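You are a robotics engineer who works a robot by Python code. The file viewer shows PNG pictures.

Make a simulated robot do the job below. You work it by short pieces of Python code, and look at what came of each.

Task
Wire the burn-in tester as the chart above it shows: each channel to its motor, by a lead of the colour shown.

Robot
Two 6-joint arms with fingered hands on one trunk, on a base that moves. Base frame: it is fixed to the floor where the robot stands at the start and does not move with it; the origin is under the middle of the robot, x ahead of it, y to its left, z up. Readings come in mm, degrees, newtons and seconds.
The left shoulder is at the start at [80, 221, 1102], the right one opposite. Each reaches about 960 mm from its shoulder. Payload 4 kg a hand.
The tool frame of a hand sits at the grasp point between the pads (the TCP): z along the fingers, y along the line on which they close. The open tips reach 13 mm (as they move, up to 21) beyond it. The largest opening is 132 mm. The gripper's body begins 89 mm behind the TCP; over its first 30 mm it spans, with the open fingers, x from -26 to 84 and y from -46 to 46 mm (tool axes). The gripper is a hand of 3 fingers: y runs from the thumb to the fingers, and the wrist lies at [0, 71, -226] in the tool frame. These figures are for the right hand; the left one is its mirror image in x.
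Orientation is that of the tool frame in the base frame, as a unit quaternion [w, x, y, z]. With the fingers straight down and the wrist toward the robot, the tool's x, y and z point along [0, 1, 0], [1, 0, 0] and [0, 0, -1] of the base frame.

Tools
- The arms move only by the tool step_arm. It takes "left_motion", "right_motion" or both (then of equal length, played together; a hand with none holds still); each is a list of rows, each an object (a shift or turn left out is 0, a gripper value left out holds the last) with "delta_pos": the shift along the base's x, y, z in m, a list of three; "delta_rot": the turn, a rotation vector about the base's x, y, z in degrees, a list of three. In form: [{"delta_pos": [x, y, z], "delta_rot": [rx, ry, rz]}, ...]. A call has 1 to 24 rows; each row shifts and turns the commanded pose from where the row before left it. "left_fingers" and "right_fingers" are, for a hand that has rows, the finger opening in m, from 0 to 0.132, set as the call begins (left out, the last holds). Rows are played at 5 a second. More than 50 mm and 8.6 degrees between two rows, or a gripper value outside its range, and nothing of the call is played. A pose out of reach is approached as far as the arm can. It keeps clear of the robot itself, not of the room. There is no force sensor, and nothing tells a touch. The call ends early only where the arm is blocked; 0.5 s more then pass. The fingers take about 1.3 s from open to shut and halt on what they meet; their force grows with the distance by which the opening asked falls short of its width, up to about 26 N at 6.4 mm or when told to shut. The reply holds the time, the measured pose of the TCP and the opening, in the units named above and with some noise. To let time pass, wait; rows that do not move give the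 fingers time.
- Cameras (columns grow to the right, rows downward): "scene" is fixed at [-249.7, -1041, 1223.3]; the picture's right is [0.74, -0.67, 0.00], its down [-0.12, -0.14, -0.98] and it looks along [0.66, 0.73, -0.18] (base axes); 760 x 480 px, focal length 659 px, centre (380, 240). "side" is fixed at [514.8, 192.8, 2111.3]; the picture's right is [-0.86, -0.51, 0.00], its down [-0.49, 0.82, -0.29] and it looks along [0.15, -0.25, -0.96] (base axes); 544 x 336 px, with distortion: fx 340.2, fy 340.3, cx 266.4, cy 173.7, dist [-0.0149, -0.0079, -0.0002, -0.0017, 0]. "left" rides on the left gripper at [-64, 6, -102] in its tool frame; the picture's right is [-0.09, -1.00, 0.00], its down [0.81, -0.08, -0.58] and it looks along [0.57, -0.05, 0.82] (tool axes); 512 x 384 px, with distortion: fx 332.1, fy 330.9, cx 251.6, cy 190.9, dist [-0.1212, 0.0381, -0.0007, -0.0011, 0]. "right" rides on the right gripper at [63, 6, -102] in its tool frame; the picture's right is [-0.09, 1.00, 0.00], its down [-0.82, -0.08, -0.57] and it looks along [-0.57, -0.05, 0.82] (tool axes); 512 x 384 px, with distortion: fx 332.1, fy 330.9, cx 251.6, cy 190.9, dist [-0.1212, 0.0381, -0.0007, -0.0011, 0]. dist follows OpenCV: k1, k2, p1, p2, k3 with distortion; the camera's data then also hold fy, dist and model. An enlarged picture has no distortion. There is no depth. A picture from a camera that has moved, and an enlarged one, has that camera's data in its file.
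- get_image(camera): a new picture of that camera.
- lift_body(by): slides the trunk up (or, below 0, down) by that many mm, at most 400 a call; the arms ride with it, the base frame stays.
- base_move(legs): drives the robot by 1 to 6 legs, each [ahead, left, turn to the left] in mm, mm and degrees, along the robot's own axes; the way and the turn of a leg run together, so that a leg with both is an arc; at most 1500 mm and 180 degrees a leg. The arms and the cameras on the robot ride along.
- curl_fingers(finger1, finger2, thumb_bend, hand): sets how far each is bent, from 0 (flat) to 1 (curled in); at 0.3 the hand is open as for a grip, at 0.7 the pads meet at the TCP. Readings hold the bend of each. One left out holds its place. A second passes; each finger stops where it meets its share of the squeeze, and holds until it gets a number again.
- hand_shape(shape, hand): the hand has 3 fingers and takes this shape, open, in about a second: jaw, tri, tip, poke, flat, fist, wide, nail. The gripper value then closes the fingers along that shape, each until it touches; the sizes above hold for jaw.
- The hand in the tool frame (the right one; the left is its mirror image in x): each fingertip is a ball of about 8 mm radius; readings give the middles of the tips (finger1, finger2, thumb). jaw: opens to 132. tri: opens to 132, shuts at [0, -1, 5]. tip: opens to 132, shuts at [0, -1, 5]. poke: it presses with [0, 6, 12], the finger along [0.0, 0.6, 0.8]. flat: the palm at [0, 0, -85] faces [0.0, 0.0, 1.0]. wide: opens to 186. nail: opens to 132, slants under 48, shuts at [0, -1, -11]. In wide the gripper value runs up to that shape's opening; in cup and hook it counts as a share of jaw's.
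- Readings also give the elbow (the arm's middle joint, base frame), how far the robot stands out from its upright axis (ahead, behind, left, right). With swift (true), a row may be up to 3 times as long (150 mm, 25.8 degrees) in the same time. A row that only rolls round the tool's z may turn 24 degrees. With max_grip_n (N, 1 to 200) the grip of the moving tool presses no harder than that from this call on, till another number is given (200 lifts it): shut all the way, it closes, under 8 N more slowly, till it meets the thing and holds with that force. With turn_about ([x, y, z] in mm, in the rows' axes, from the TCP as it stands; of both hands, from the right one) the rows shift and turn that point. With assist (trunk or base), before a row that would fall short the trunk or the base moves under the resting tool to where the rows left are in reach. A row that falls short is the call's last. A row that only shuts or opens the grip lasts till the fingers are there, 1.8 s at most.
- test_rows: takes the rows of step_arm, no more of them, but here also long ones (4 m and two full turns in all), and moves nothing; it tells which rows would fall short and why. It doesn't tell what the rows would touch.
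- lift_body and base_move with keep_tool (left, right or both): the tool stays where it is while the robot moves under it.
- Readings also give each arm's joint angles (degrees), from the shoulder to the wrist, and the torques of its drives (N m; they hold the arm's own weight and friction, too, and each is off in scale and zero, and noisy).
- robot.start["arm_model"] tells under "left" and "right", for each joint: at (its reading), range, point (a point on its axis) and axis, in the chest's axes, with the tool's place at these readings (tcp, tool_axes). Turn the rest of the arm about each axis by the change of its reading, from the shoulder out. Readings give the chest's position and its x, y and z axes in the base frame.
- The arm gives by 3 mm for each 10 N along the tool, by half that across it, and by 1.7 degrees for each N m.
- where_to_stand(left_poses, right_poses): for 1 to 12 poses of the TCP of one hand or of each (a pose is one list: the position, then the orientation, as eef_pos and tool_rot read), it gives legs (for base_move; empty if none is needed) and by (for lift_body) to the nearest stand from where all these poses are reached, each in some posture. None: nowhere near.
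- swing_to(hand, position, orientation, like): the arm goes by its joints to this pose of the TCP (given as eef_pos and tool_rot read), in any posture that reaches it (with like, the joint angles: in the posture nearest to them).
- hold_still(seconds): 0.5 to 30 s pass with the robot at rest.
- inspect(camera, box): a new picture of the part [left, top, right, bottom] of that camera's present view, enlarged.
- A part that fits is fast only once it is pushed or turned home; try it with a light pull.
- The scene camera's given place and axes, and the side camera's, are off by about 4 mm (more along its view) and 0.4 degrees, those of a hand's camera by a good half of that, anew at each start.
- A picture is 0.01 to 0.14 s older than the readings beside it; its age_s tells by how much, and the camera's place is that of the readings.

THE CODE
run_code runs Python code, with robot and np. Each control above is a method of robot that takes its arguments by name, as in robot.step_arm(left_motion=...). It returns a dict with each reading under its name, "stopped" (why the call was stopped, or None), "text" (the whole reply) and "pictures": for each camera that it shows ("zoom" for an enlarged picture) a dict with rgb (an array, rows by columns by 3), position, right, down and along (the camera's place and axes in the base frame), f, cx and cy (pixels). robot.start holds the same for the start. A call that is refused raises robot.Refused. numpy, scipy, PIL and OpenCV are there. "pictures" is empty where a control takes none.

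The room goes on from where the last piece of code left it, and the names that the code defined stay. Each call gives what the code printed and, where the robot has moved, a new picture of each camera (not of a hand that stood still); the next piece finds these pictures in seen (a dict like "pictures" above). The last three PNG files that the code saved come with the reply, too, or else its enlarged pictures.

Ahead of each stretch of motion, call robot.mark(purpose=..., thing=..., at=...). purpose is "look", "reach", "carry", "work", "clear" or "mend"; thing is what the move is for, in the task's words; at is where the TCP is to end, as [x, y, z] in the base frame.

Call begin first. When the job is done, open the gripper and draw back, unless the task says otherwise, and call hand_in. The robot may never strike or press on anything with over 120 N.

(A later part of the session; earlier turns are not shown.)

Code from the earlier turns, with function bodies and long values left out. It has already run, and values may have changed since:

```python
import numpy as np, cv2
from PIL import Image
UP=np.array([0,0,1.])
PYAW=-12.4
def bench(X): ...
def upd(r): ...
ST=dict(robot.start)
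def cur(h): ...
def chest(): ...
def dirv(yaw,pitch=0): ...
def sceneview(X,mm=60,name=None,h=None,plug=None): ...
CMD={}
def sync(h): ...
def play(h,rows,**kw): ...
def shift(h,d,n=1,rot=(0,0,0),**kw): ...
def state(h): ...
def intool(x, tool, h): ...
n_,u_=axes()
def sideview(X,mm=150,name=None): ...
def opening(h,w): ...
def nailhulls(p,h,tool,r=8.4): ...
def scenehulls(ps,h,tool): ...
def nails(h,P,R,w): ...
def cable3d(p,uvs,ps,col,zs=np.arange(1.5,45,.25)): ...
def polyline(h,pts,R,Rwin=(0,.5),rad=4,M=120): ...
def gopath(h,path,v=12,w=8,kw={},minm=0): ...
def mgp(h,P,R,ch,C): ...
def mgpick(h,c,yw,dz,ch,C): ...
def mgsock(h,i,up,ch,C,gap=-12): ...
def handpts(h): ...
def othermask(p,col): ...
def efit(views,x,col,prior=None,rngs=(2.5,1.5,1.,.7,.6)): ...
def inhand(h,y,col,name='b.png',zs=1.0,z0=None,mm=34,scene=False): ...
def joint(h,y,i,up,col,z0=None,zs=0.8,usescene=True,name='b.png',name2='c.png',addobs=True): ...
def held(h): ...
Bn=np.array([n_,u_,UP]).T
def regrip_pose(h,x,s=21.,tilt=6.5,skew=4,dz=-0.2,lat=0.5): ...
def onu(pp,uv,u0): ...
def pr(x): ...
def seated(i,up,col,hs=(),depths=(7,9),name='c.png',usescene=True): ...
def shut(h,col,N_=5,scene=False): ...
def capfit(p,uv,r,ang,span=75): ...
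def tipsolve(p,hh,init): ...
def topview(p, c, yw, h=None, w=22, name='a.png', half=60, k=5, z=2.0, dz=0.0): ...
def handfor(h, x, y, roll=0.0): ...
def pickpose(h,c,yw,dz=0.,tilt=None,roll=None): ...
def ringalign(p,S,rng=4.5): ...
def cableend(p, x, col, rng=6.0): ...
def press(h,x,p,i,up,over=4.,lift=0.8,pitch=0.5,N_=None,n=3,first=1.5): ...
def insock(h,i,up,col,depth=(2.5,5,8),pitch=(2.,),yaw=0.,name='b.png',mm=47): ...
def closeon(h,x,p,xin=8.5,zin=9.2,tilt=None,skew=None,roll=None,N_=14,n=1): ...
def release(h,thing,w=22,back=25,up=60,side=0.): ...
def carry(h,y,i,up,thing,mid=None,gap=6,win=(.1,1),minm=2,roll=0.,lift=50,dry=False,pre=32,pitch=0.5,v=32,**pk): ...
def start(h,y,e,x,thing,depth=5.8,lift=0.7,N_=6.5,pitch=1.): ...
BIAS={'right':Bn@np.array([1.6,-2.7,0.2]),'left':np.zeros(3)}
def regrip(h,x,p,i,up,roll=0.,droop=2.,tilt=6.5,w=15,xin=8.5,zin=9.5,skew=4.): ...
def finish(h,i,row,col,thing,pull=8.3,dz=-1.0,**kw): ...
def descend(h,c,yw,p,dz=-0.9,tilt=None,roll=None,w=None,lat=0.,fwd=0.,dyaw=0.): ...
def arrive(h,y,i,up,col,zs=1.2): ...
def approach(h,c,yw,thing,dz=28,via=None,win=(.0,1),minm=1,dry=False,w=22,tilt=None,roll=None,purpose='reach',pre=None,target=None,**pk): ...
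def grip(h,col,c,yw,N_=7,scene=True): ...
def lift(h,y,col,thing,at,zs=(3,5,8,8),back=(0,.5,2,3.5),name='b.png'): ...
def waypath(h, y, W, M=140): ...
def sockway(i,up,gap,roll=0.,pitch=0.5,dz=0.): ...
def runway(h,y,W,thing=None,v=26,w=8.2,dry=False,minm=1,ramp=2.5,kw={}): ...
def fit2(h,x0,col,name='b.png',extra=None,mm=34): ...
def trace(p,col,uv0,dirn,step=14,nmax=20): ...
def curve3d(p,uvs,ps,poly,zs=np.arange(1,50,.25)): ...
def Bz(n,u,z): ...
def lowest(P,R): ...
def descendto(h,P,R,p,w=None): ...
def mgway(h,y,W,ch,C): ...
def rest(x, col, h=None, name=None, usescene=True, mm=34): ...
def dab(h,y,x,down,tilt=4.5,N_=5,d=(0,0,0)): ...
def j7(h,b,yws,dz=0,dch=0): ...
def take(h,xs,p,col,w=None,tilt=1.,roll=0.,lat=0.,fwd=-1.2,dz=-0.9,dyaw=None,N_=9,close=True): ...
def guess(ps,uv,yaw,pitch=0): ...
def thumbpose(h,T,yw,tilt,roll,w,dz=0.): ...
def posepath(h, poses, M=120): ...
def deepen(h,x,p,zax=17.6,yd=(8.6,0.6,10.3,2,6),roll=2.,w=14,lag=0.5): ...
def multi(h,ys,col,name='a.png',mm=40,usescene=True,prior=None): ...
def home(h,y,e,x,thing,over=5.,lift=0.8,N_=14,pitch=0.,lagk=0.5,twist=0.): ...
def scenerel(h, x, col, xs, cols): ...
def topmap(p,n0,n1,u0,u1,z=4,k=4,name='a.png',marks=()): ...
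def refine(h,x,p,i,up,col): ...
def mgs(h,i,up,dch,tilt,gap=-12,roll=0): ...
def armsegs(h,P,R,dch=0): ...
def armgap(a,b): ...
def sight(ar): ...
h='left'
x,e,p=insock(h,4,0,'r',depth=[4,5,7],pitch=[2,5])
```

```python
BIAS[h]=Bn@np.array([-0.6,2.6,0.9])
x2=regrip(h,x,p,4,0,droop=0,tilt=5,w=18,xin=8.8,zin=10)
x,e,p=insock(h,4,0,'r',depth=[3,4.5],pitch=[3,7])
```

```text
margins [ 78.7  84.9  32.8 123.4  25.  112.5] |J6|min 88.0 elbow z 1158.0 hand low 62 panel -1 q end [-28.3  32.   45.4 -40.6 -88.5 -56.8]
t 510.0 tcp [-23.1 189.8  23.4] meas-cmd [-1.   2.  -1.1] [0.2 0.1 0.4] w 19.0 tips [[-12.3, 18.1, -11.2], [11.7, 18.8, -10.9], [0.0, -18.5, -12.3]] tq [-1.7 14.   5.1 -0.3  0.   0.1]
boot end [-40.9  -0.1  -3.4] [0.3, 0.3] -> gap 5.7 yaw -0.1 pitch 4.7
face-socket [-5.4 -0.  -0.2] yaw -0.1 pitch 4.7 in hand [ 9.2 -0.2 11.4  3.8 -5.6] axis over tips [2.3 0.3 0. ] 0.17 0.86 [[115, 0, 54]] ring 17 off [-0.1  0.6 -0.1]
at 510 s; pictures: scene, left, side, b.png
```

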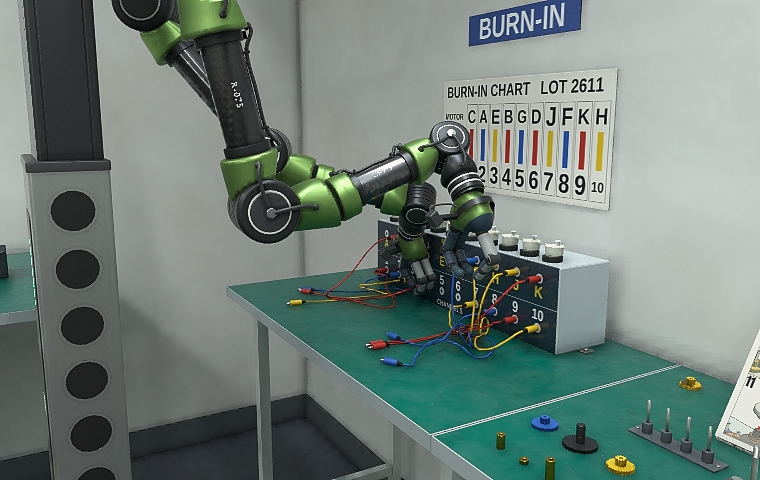

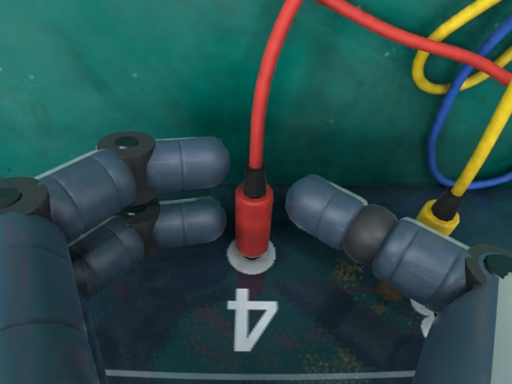

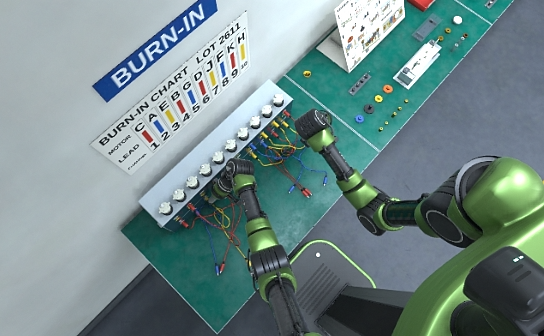

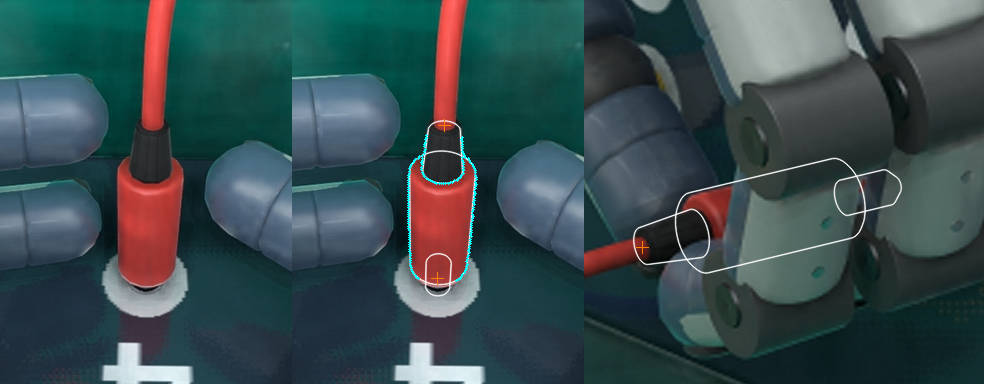

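```python
closeon(h,x,p,xin=9,zin=10.0)
x,e,p=insock(h,4,0,'r',depth=[3,4.5],pitch=[3,7])
```

```text
shift [-0.1  0.6  1.4] [ 0.  0. -0.]
t 510.9 tcp [-23.3 189.8  24.9] meas-cmd [-1.2  1.4 -1. ] [0.2 0.1 0.4] w 5.1 tips [[-12.1, 9.8, -9.7], [12.3, 12.6, -9.4], [-0.2, -12.8, -11.1]] tq [-1.4 14.4  4.5 -0.2  0.1  0.1]
boot end [-40.5  -0.3  -2.5] [0.1, 0.1] -> gap 5.3 yaw -0.5 pitch 3.5
face-socket [-5.1 -0.1 -0.2] yaw -0.4 pitch 3.3 in hand [ 7.8  0.9 12.   3.5 -6.9] axis over tips [4.7 2.1 1.9] 0.1 0.97 [[66, 0, 36]] ring 20 off [-0.1 -0.2 -0.2]
at 511 s; pictures: scene, left, side, b.png
```

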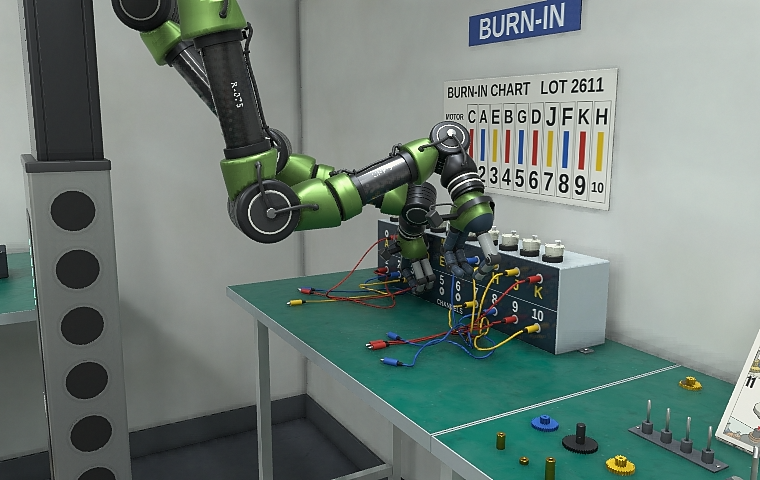

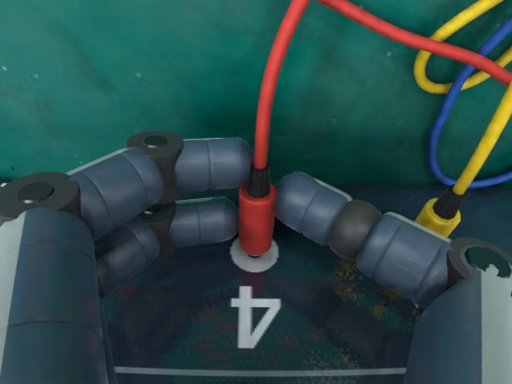

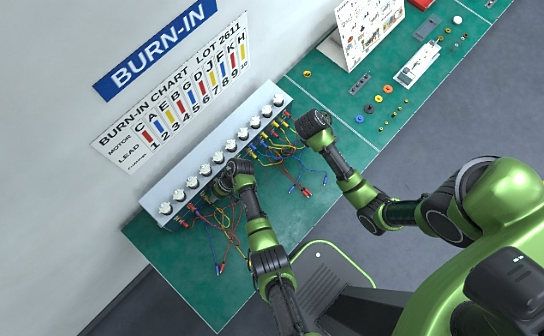

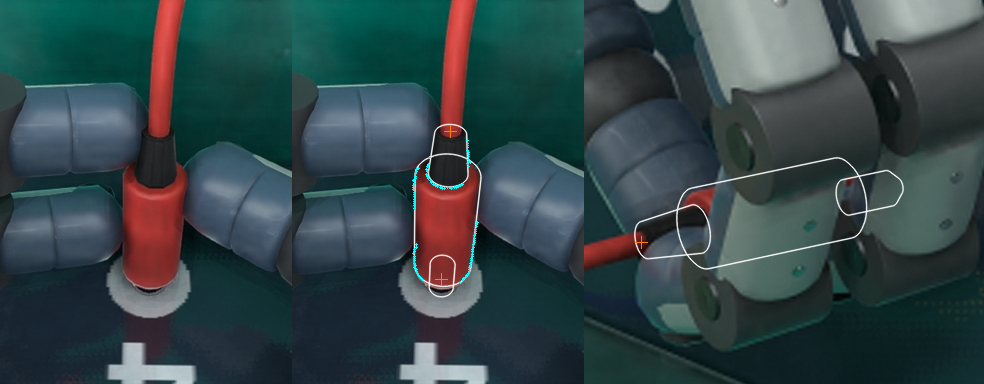

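```python
robot.mark(purpose='work',thing='red plug into channel 4',at=(cur(h)[0]+5.4*n_).round().tolist())
press(h,x,p,4,0,over=5.5,lift=1.5,pitch=0,first=1.0)
x,e,p=insock(h,4,0,'r',depth=[6,8,9],pitch=[0,2])
```

```text
t 512.1 tcp [-18.6 190.6  27.4] meas-cmd [-6.3  2.  -1.4] [0.1 0.3 0. ] w 4.5 tips [[-11.1, 9.2, -11.3], [12.0, 10.3, -9.8], [-0.2, -11.1, -12.1]] tq [ 1.8 20.4  7.9 -1.3  2.   1.1]
boot end [-36.2   0.6   2.8] [0.0, 0.0] -> gap 1.0 yaw 1.0 pitch -4.4
face-socket [-0.5  0.1  0.3] yaw 0.6 pitch -4.2 in hand [  7.9   0.2  12.4   4.5 -11. ] axis over tips [4.8 1.8 1.9] 0.1 0.83 [[39, 0, 26]] ring 16 off [-0.1  0.5 -0.1]
at 512 s; pictures: scene, left, side, b.png
```

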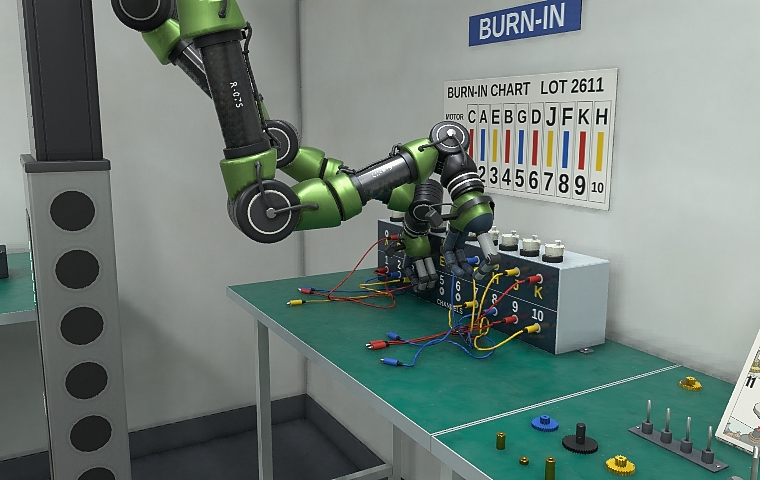

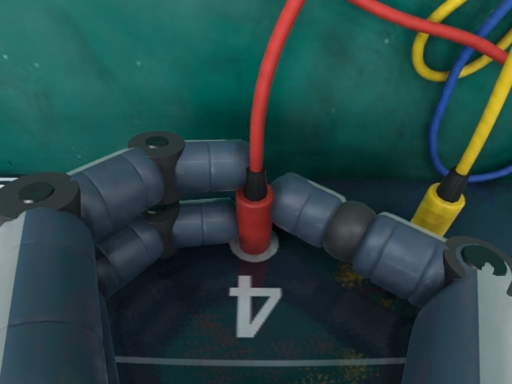

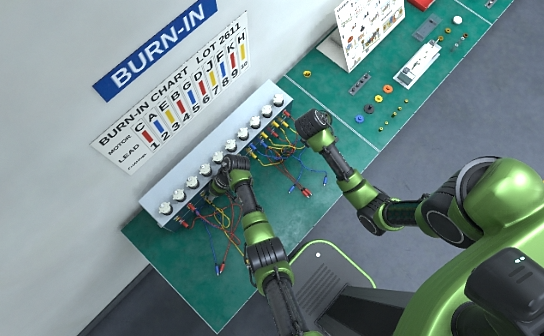

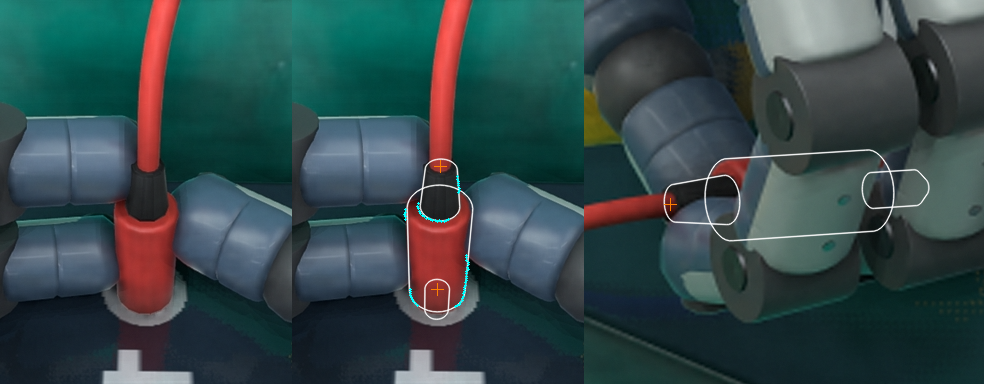

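```python
shift(h,-2.6*UP+0.5*n_,2);state(h)
x,e,p=insock(h,4,0,'r',depth=[8,9],pitch=[0,-2])
```

```text
t 512.8 tcp [-17.  191.   25.1] meas-cmd [-5.1  2.4 -1.1] [ 0.2  0.2 -0.1] w 4.3 tips [[-11.1, 9.2, -11.3], [10.7, 10.9, -11.2], [-0.2, -11.1, -12.1]] tq [ 1.7 21.5  6.8 -1.2  2.4  1.2]
boot end [-36.3   0.8   0.6] [0.1, 0.1] -> gap 1.0 yaw 1.2 pitch -0.9
face-socket [-0.4  0.   0.2] yaw 0.7 pitch -0.8 in hand [ 8.1  0.4 12.9  4.7 -7.8] axis over tips [4.2 1.3 1.9] 0.09 0.83 [[45, 0, 26]] ring 16 off [ 0.2 -0.9  0.3]
at 513 s; pictures: scene, side, b.png
```

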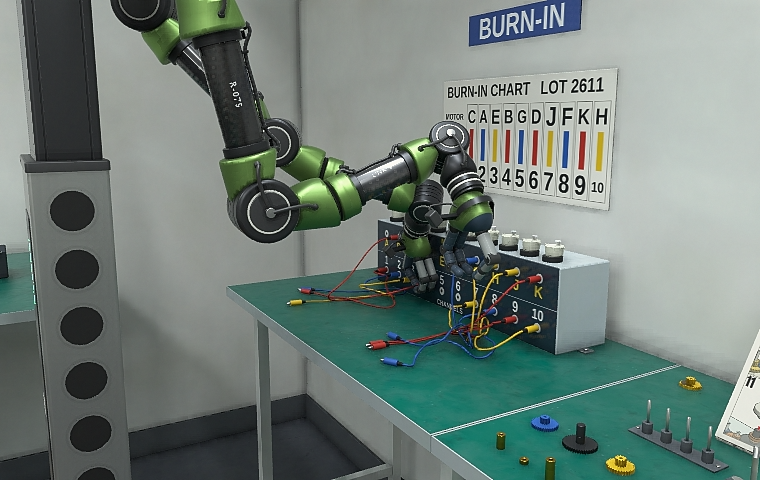

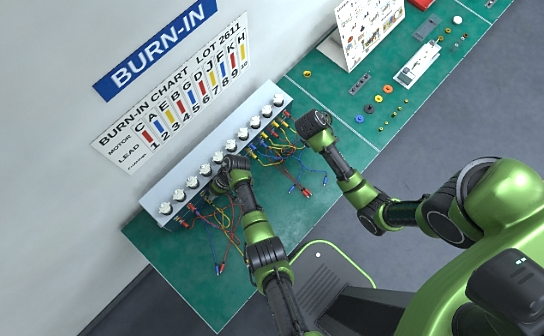

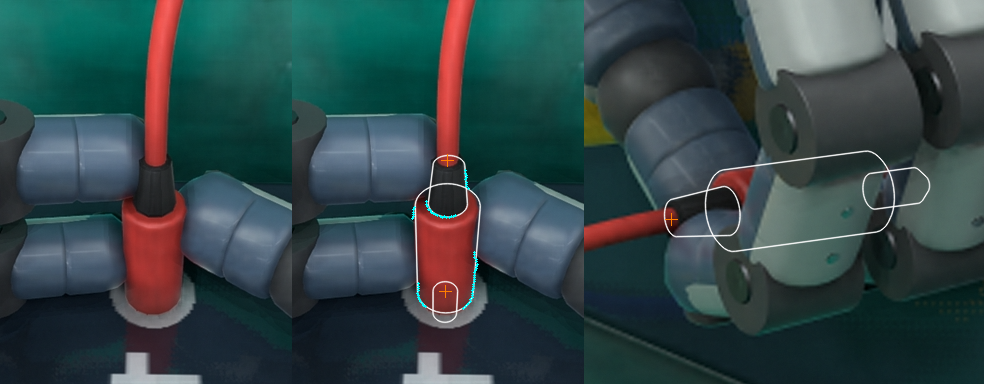

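```python
x,e,p=finish(h,4,0,'r','red plug in channel 4',pull=6.6,dz=-0.3,back=30,up=50,side=0,w=20)
seated(4,0,'r',[h],name='c.png');
```

```text
t 513.6 tcp [-17.4 190.7  25.1] meas-cmd [ 1.1  2.1 -0.8] [-0.2 -0.   0. ] w 4.3 tips [[-11.1, 9.2, -11.3], [10.7, 10.9, -11.2], [-0.2, -11.1, -12.1]] tq [-1.9 16.6  5.5 -0.2  0.6  0.2]
boot end [-36.1   0.7   0.8] [0.1, 0.1] -> gap 0.8 yaw 1.1 pitch -1.2
face-socket [-0.4  0.   0.2] yaw 0.7 pitch -1.0 in hand [ 7.8  0.3 13.6  4.7 -8.2] axis over tips [5.  2.  2.6] 0.11 0.89 [[46, 0, 27]] ring 17 off [ 0.1 -0.   0.2]
t 515.1 tcp [-46.  191.6  76. ] meas-cmd [1.4 3.  0.1] [-0.2 -0.1  0. ] w 20.8 tips [[-11.6, 18.0, -11.3], [12.4, 18.1, -10.5], [0.4, -19.6, -11.5]] tq [-1.6 13.3  5.  -0.2 -0.1 -0.1]
4 0 r face-socket [ 0.3 -0.   0.3] yaw 1.1 pitch -1.0 0.08 1.0 [[118, 0, 53], [123, 0, 52]]
at 515 s; pictures: scene, left, side, c.png
```

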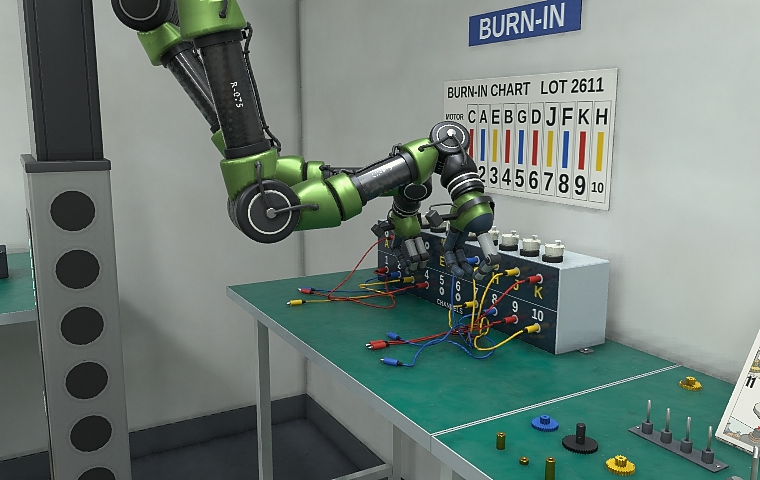

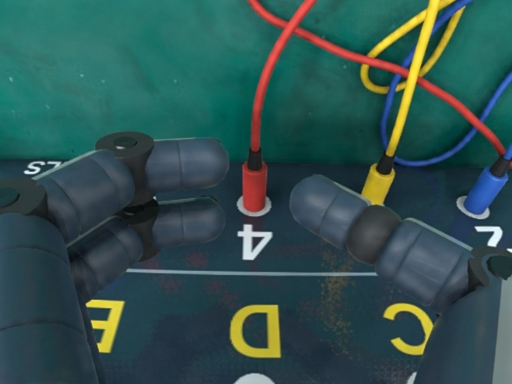

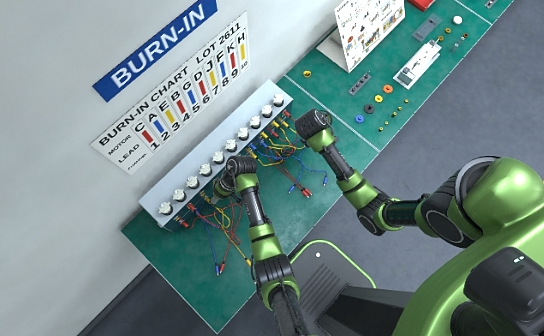

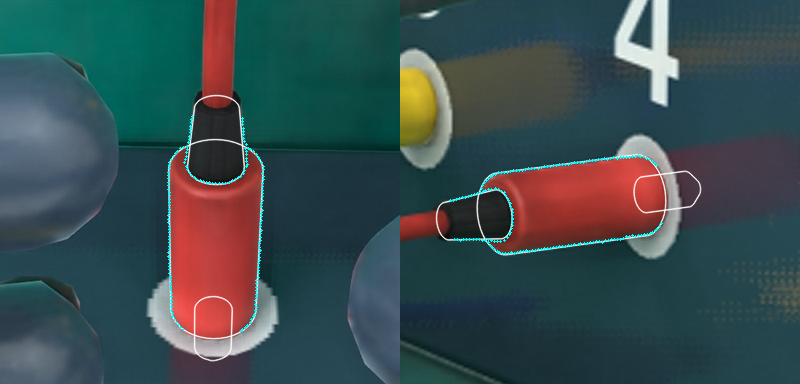

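```python
ps=sideview(Bz(-180,80,5),260,None);topmap(ps,-380,10,-100,260,z=4,k=2.2,name='b.png')
ps=sceneview(Bz(-225,-5,6),70,'a.png')
sceneview(Bz(-170,100,40),190,'c.png');
```

```text
at 515 s; pictures: b.png, a.png, c.png
```

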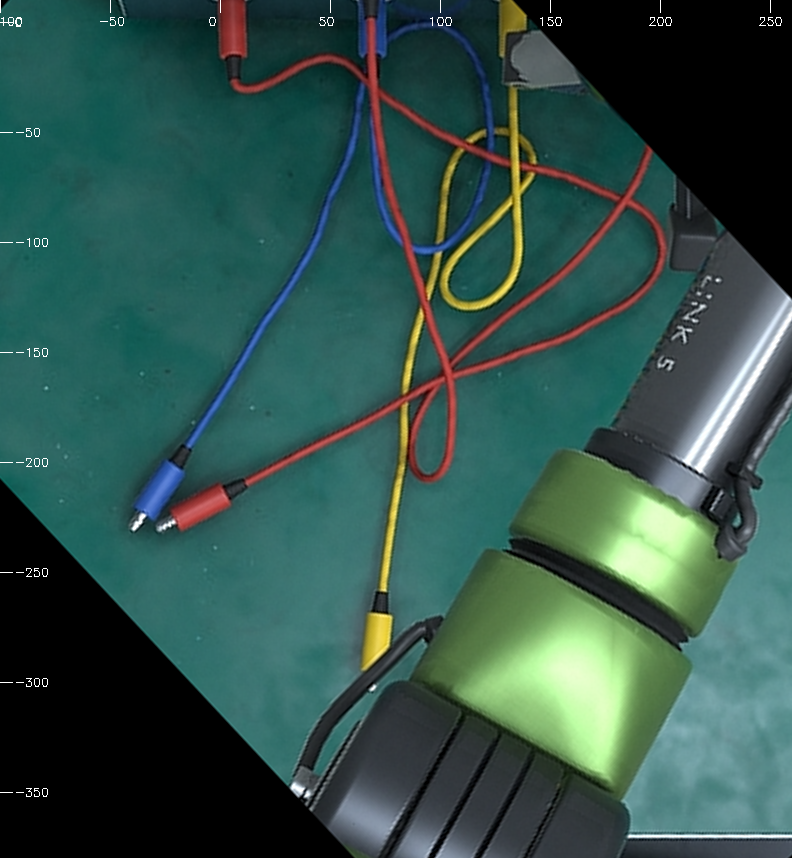

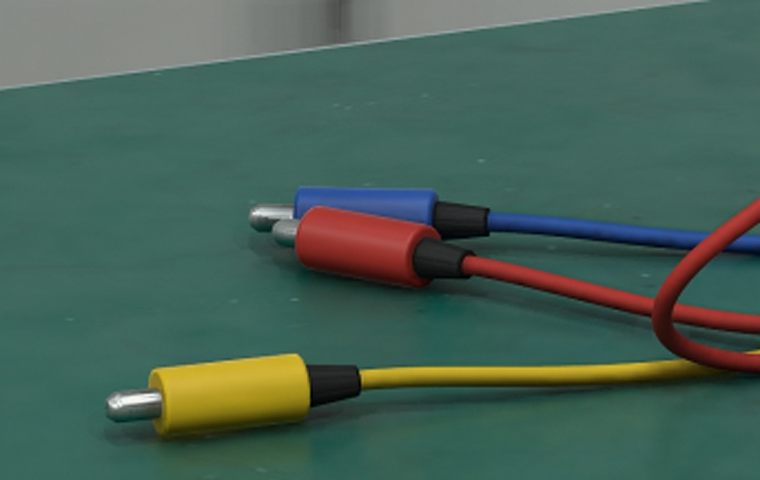

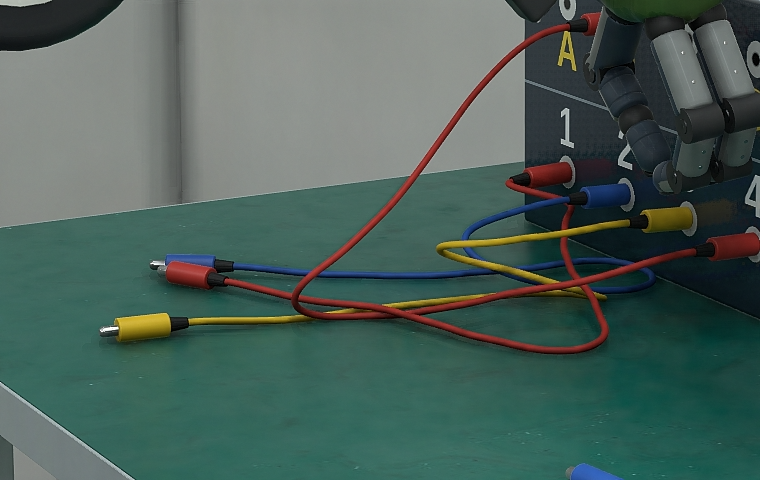

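```python
xr2,_=rest(np.r_[Bz(-220,-8,6),PYAW+115,0],'r',None,'a.png')
xb1,_=rest(np.r_[Bz(-212,-27,6),PYAW+147,0],'b',None,'b.png')
xy1,_=rest(np.r_[Bz(-282,71,6),PYAW+175,0],'y',None,'c.png')
print(j7('left',(-220,-8),[0,30,60,90,105,115,130,147,160,175,-170,-150,-120,-90,-60]))
print(j7('left',(-282,71),[0,30,60,90,105,115,130,147,160,175,-170,-150,-120,-90,-60]))
print(j7('right',(-220,-8),[0,30,60,90,105,115,130,147,160,175]))
```

```text
[-219.8   -7.5    6.1] yaw 117.6 pitch -0.3 0.09 0.96 [[123, 22, 46]] [0.3, 0.42, 0.13, 0.44, 0.24]
[-212.6  -24.8    6.1] yaw 144.3 pitch -0.7 0.06 0.97 [[74, 39, 45]] [0.34, 0.48, 0.15, 1.26, 0.37]
[-281.1   72.5    6. ] yaw 175.3 pitch 0.2 0.07 0.81 [[150, 56, 26]] [0.33, 0.43, 0.15, 1.11, 0.36]
[(0, (-77, -94, 20)), (30, (-54, -111, 3)), (60, (-27, -122, -7)), (90, (2, -125, -10)), (105, (17, -124, -9)), (115, (26, -123, -8)), (130, (40, -119, -4)), (147, (54, -112, 2)), (160, (65, -106, 8)), (175, (76, -99, 15)), (-170, (87, -90, 24)), (-150, (102, -77, 37)), (-120, (131, -58, 40)), (-90, (175, -46, -3)), (-60, (-135, -53, 36))]
[(0, (-63, -104, 10)), (30, (-39, -118, -3)), (60, (-11, -126, -11)), (90, (18, -125, -10)), (105, (32, -122, -7)), (115, (41, -119, -4)), (130, (53, -114, 0)), (147, (66, -106, 8)), (160, (75, -99, 15)), (175, (86, -90, 24)), (-170, (96, -81, 33)), (-150, (113, -67, 42)), (-120, (149, -48, 22)), (-90, (-155, -45, 16)), (-60, (-113, -63, 40))]
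[(0, None), (30, None), (60, (-79, -77, 37)), (90, (-107, -60, 48)), (105, (-124, -52, 47)), (115, (-138, -47, 33)), (130, (-161, -42, 10)), (147, (170, -41, 1)), (160, (149, -44, 22)), (175, (128, -51, 43))]
at 515 s; pictures: a.png, b.png, c.png
```

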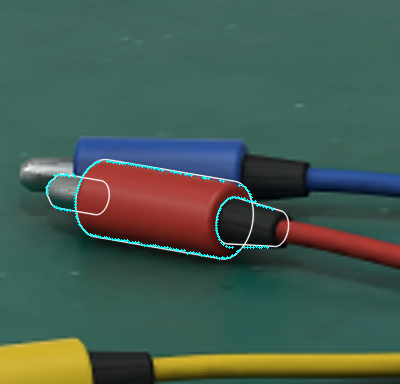

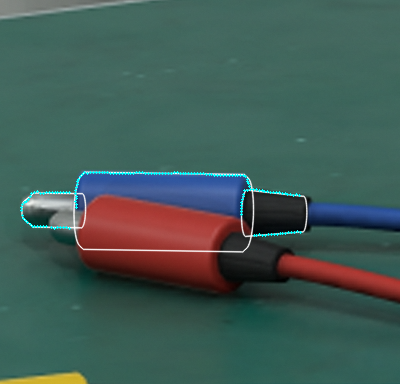

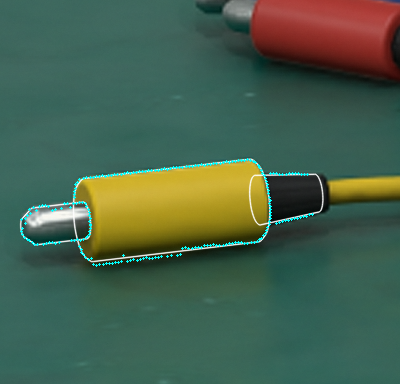

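```python
ch,C=chest();yy=np.array([8.8,0.7,10.3,5,-2.5])
for dch in (50,90,130,170):
    print(dch,j7('left',(-220,-8),[60,90,117,144,175],0,dch),'C',mgs('left',3,1,dch,3),'A',mgs('left',1,1,dch,3),'E',mgs('left',5,1,dch,3))
    print('   ',mgway('left',yy,[[-213,-22,20,140,0,2],[-205,-10,50,110,0,2],[-185,15,85,80,0,2],[-150,50,120,50,0,2],[-110,95,140,22,0,2]],ch+UP*dch,C))
print([ (k,v) for k,v in ST.items() if 'lift' in k or 'body' in k or 'trunk' in k])
```

```text
50 [(60, (-24, -113, 1)), (90, (2, -116, -1)), (117, (25, -113, 1)), (144, (47, -106, 8)), (175, (70, -92, 22))] C (18, 57) A (23, 67) E (21, 28)
    [(2, -112, 40), (-9, -124, 17), (-14, -129, -9), (-12, -127, -38), (-2, -117, -61)]
90 [(60, (-22, -105, 9)), (90, (2, -108, 6)), (117, (23, -106, 8)), (144, (44, -99, 15)), (175, (66, -86, 28))] C (24, 46) A (28, 58) E None
    [(9, -105, 36), (-1, -116, 15), (-7, -122, -8), (-6, -121, -35), (2, -112, -57)]
130 [(60, (-19, -96, 18)), (90, (2, -98, 16)), (117, (21, -96, 18)), (144, (39, -90, 24)), (175, (60, -79, 35))] C (27, 29) A (35, 47) E None
    [(18, -96, 32), (7, -107, 14), (0, -114, -7), (0, -114, -31), (9, -105, -52)]
170 [(60, (-14, -79, 14)), (90, None), (117, None), (144, (32, -75, 17)), (175, (53, -70, 35))] C None A (26, 28) E None
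    [None, (19, -95, 12), (10, -104, -5), (8, -106, -28), (16, -98, -47)]
[('trunk travel left (down, up)', [-706.0, 134.0])]
at 515 s; pictures: none, as the robot has not moved
```

```python
robot.mark(purpose='reach',thing='red lead of channel 1',at=xr2[:3].round().tolist())
upd(robot.lift_body(by=118));sync('left');sync('right');state('left');print(chest()[0])
c=xr2[:3]-14*dirv(xr2[3])
approach(h,c,xr2[3],'red lead of channel 1',dz=28,via=[Bz(-130,110,190),Bz(-208,15,120),Bz(-211,10,70)],tilt=1,roll=1,w=18,dry=True,win=(0.05,.9))
```

```text
t 517.2 tcp [-46.5 190.9 192.3] meas-cmd [0. 0. 0.] [0. 0. 0.] w 20.8 tips [[-11.6, 18.0, -11.3], [12.4, 18.1, -10.5], [0.4, -19.6, -11.5]] tq [-1.2 13.4  4.8 -0.3 -0.1  0. ]
[ 220.   111.6 1568.4]
margins [ 80.   61.4  52.1 126.3   9.2 109. ] |J6|min 101.0 elbow z 1192.0 hand low 62 panel 41 q end [   1.5    9.5   60.6   16.1 -105.8   25.9]
[[-46.0, 191.0, 195.0], [-86.0, 150.0, 185.0], [-122.0, 111.0, 168.0], [-153.0, 77.0, 146.0], [-177.0, 49.0, 121.0], [-193.0, 29.0, 95.0], [-204.0, 17.0, 71.0], [-209.0, 12.0, 48.0], [-210.0, 11.0, 28.0]] 19
at 517 s; pictures: scene, right, left, side
```

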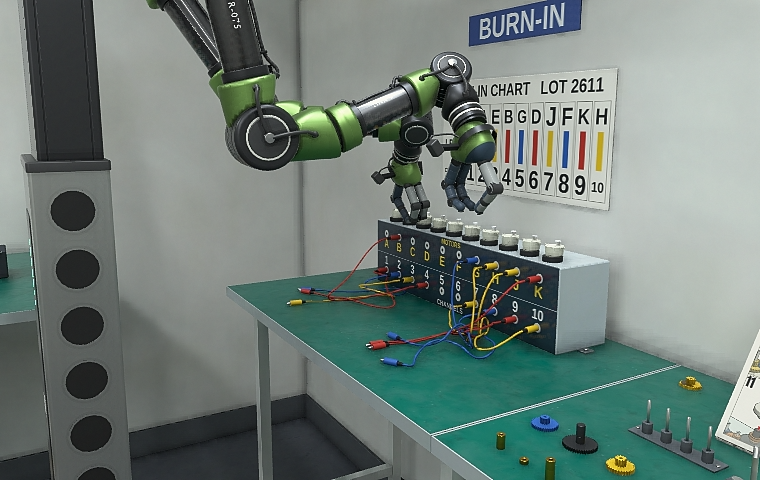

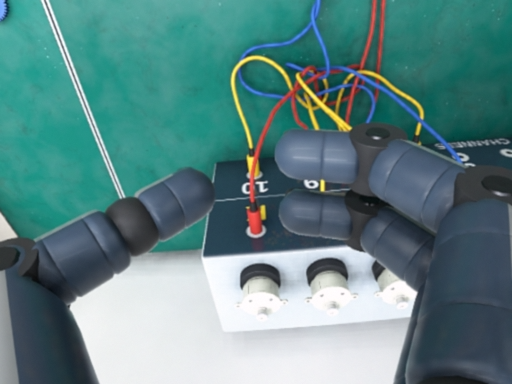

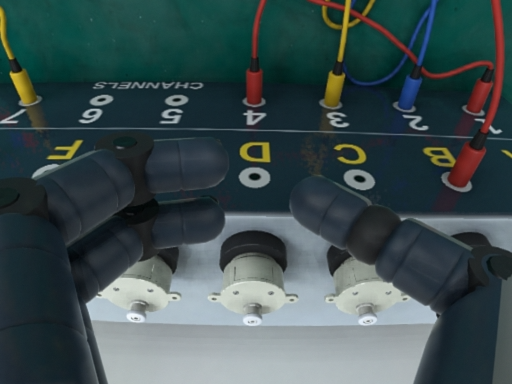

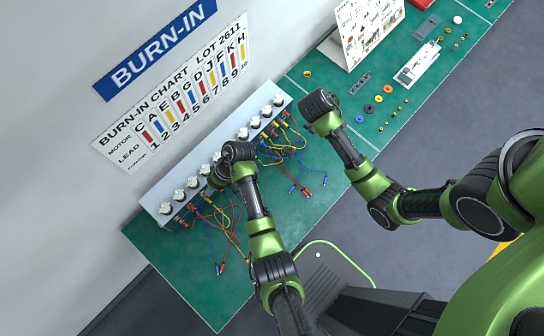

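```python
approach(h,c,xr2[3],'red lead of channel 1',dz=28,via=[Bz(-130,110,190),Bz(-208,15,120),Bz(-211,10,70)],tilt=1,roll=1,w=18,win=(0.05,.9))
xs,p=rest(xr2,'r',h,'a.png');xb1h,_=rest(xb1,'b',h,'c.png',usescene=False)
topview(p['full'],xs[:3]-14*dirv(xs[3]),xs[3],h,w=18,name='b.png');
```

```text
margins [ 80.   61.4  52.1 126.3   9.2 109. ] |J6|min 101.0 elbow z 1192.0 hand low 62 panel 41 q end [   1.5    9.5   60.6   16.1 -105.8   25.9]
t 522.3 tcp [-211.    12.1   25.9] meas-cmd [-1.5  0.9  0.1] [-0.1  0.1 -0.1] w 18.3 tips [[-11.5, 16.6, -10.5], [12.5, 17.6, -11.2], [-0.1, -18.7, -12.0]] tq [-1.6  8.6  3.8  0.2 -0.2 -0. ]
[-221.4   -9.3    6.1] yaw 117.8 pitch 0.4 0.06 0.93 [[140, 22, 54]] [0.05, 0.12, 0.12, 0.18, 0.36]
[-219.8   -7.5    6. ] yaw 117.4 pitch -0.2 0.09 0.97 [[121, 24, 44]] [0.3, 0.42, 0.13, 0.43, 0.25]
[-213.9  -27.9    6.1] yaw 146.5 pitch 0.4 0.05 0.9 [[54, 23, 19]] [0.07, 0.17, 0.14, 0.31, 0.45]
at 522 s; pictures: scene, left, side, a.png, c.png, b.png
```

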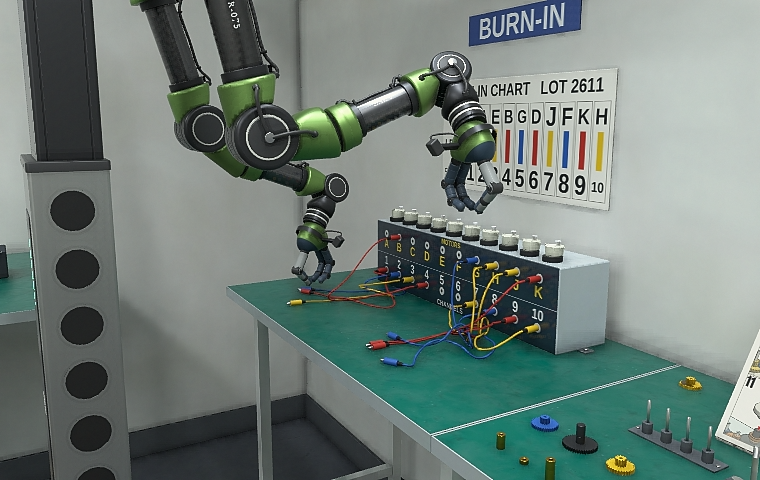

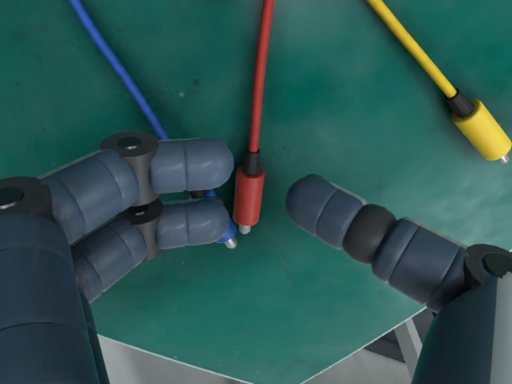

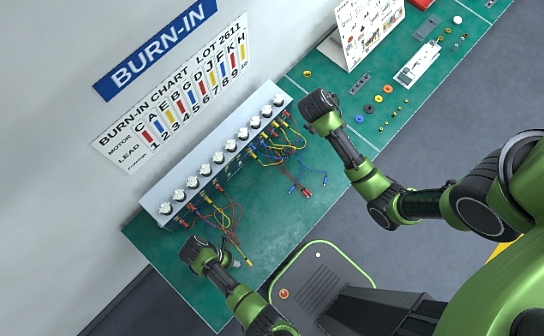

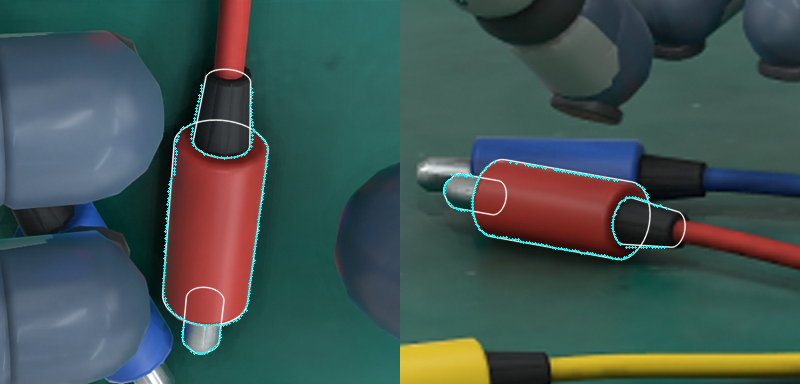

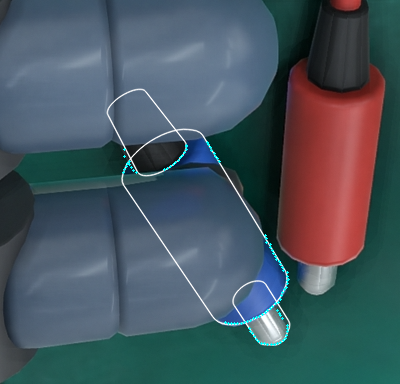

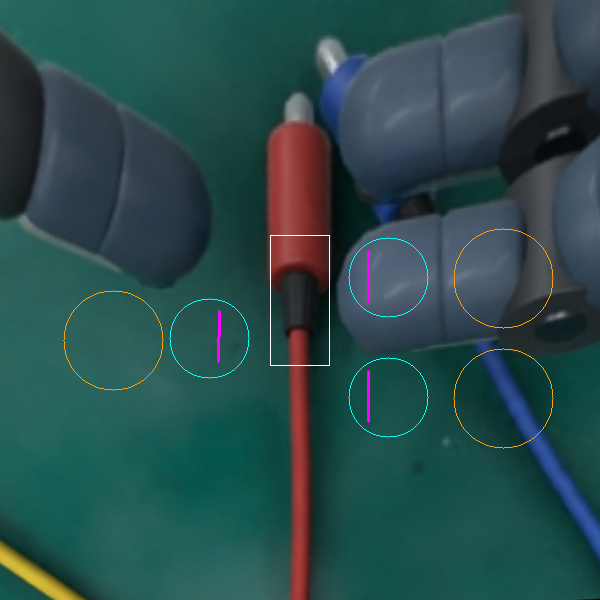

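```python
d=dirv(xs[3]);Pt,Rt=p['tool'];Pc,Rc=cur(h);CMD[h]=(np.r_[Pt[:2],(Pt[2]+Pc[2])/2],Rt)
pp=lambda s,dz,lat=0:pickpose(h,xs[:3]-s*d+lat*np.cross(UP,d),xs[3]-2,dz,1,1)
path=posepath(h,[pp(24,16,1),pp(28,5,1),pp(25,0.8,1),pp(12,0.3,0.8),pp(0.5,-0.2,0.5)])
gopath(h,path,v=9,kw=opening(h,18))
x2,p=rest(xs,'r',h,'a.png',usescene=False);y0=intool(x2,p['tool'],h);print(y0)
sceneview(x2[:3],45,'c.png');
```

```text
margins [103.9  76.1  47.5 147.9  10.4 146.7] |J6|min 99.0 elbow z 1207.0 hand low 34 panel 113 q end [   3.1   11.5   52.1   13.7 -100.4   21.2]
t 524.3 tcp [-214.8   -1.3   -2.4] meas-cmd [3.3 0.9 0. ] [0.1 0.2 0. ] w 18.4 tips [[-11.5, 16.6, -10.5], [12.5, 17.6, -11.2], [-0.1, -18.7, -12.0]] tq [-0.4  7.2  3.5  0.  -0.3  0.1]
[-220.3   -9.3    6.1] yaw 117.6 pitch 0.6 0.07 0.85 [[137, 19, 50]] [0.05, 0.13, 0.12, 0.19, 0.33]
[ 9.9  0.   7.2  1.8 -0.3]
at 524 s; pictures: scene, left, side, a.png, c.png
```

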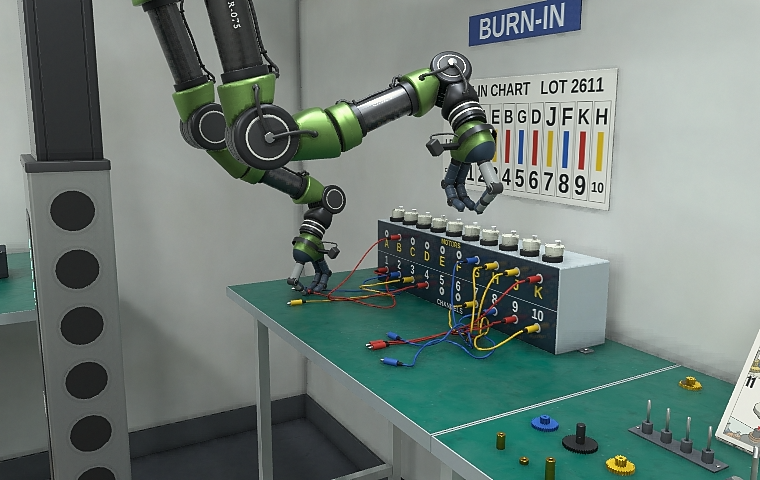

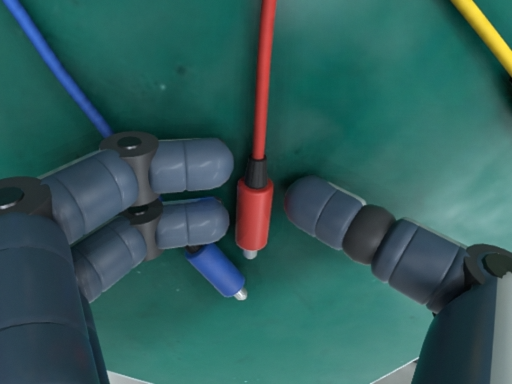

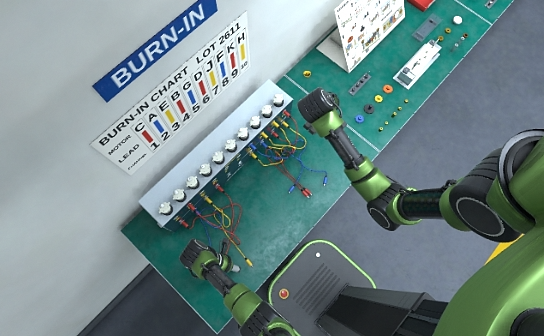

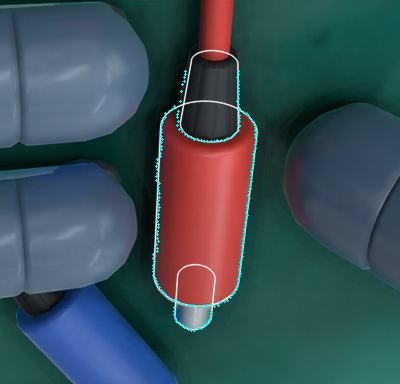

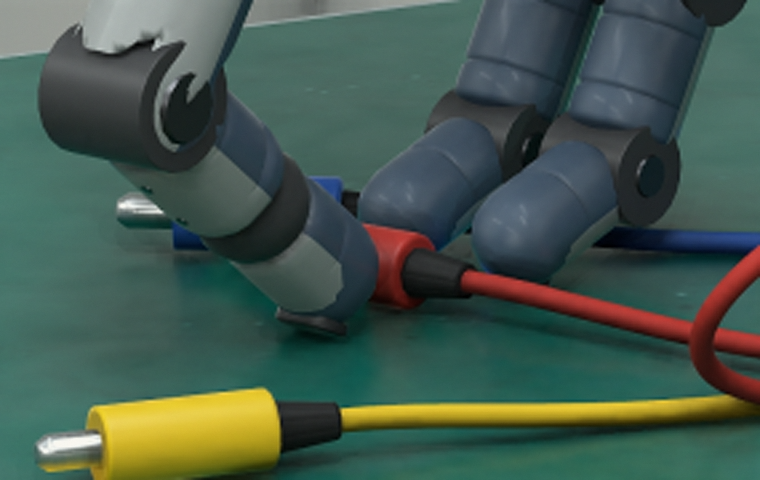

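```python
shift(h,1.3*d-1.4*UP,1);state(h)
x2,p=rest(x2,'r',h,None,usescene=False);y0=intool(x2,p['tool'],h);print(y0)
play(h,[{'delta_pos':[0,0,0]}],max_grip_n=7,**opening(h,0));state(h)
sceneview(x2[:3],35,'c.png')
y,x,p=inhand(h,[y0[0],0.8,max(7.8,y0[2]),4,y0[4]],'r',name='a.png')
xb1h,_=rest(np.r_[Bz(-221,-46,6),PYAW+150,0],'b',h,'b.png',usescene=False)
```

```text
t 524.7 tcp [-216.8   -1.9   -2.7] meas-cmd [1.9 1.5 1.1] [0.1 0.2 0. ] w 18.3 tips [[-11.5, 16.6, -10.5], [12.5, 17.6, -11.2], [-0.1, -18.7, -12.0]] tq [ 0.5  7.4  2.6 -0.1 -0.1  0.1]
[-220.1   -8.4    6. ] yaw 117.7 pitch -0.0 0.06 0.83 [[137, 19, 56]] [0.06, 0.15, 0.17, 0.19, 0.48]
[ 8.1  0.   8.1  1.9 -0.9]
t 526.2 tcp [-215.9   -3.2   -2.4] meas-cmd [2.8 0.2 1.4] [0.2 0.1 0. ] w 5.8 tips [[-12.3, 10.9, -11.4], [12.4, 10.1, -11.6], [-0.4, -10.4, -13.8]] tq [-0.9  7.4  3.3  0.1  0.1  0.1]
in hand [ 8.1  0.9  7.5  4.8 -0.2] {'med': 0.06, 'inl': 0.99, 'n': [[59, 20, 38]], 'sd': [0.17, 0.45, 0.54, 0.23, 0.62]} world [-221.    -9.6    5. ] pitch 0.8
[-223.7  -49.1    8.2] yaw 151.7 pitch -10.9 0.07 0.88 [[7, 10, 7]] [0.22, 0.29, 0.21, 0.98, 0.84]
at 527 s; pictures: scene, left, side, c.png, a.png, b.png
```

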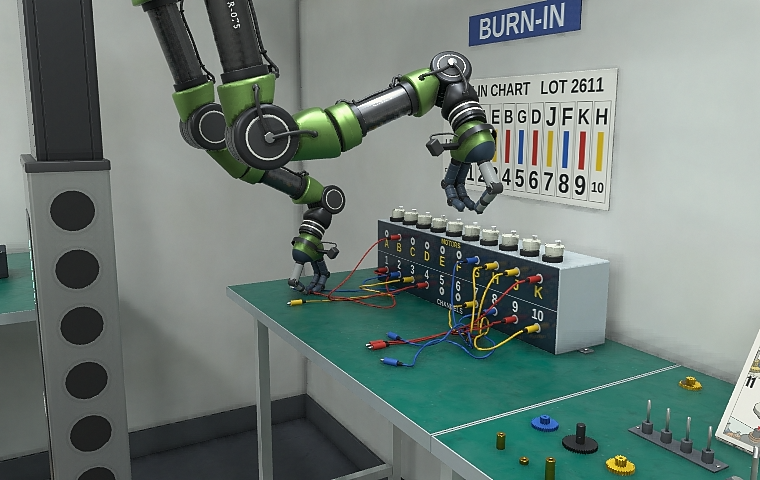

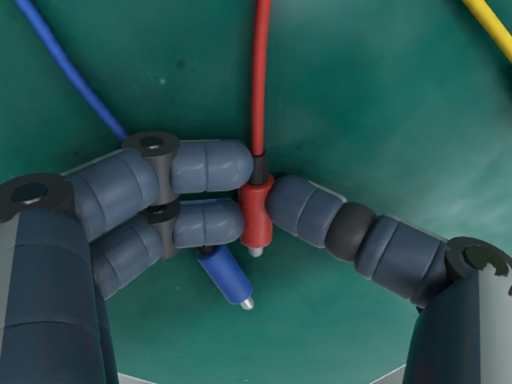

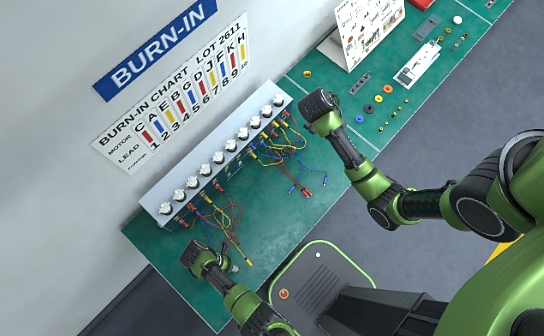

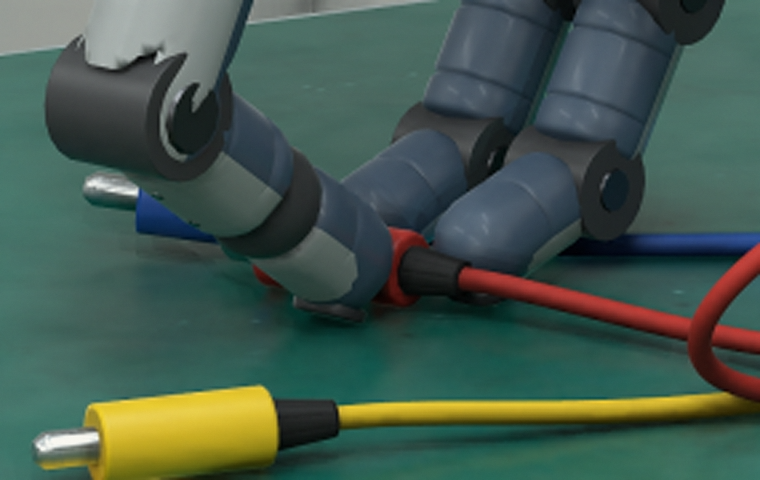

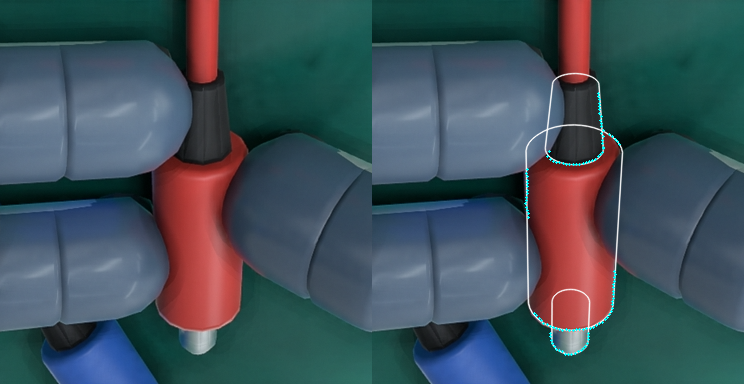

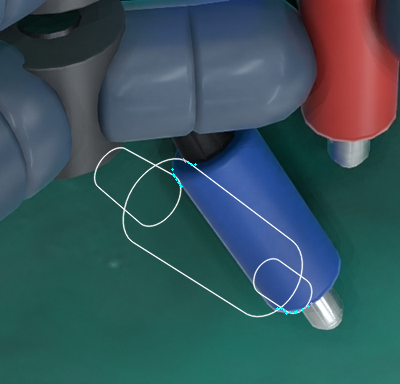

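```python
y=np.array([8.1,0.9,7.9,4.8,-0.8]);b=bench(x[:3])
W=[[b[0],b[1],13,118.5,0,1],[b[0]-0.5,b[1]-4,24,121,0,1.5]]
runway(h,y,W,'red lead of channel 1 to motor C',v=8,ramp=1.5)
y,x,p=inhand(h,y,'r',name='a.png')
ps=sceneview(Bz(-226,-35,6),45,'c.png');Image.fromarray(p['full']['rgb']).save('b.png')
```

```text
margins [102.5  77.7  48.9 149.6   9.3 151. ] |J6|min 100.0 elbow z 1211.0 hand low 33 panel 116 q end [   4.5   11.7   54.8   14.4 -105.7   21. ]
t 529.0 tcp [-212.3   -7.4   15.4] meas-cmd [ 5.1 -0.7 -0.6] [ 0.4 -0.  -0.1] w 5.2 tips [[-12.3, 10.9, -11.4], [12.2, 11.4, -10.0], [-0.1, -11.1, -12.2]] tq [-0.5  8.4  3.7  0.3 -0.4  0. ]
held True
in hand [ 8.2  0.7  6.9  5.2 -0.6] {'med': 0.06, 'inl': 0.98, 'n': [[65, 20, 37]], 'sd': [0.19, 0.44, 0.54, 0.22, 0.62]} world [-218.2  -13.    23.1] pitch 0.4
at 529 s; pictures: scene, left, side, a.png, c.png, b.png
```

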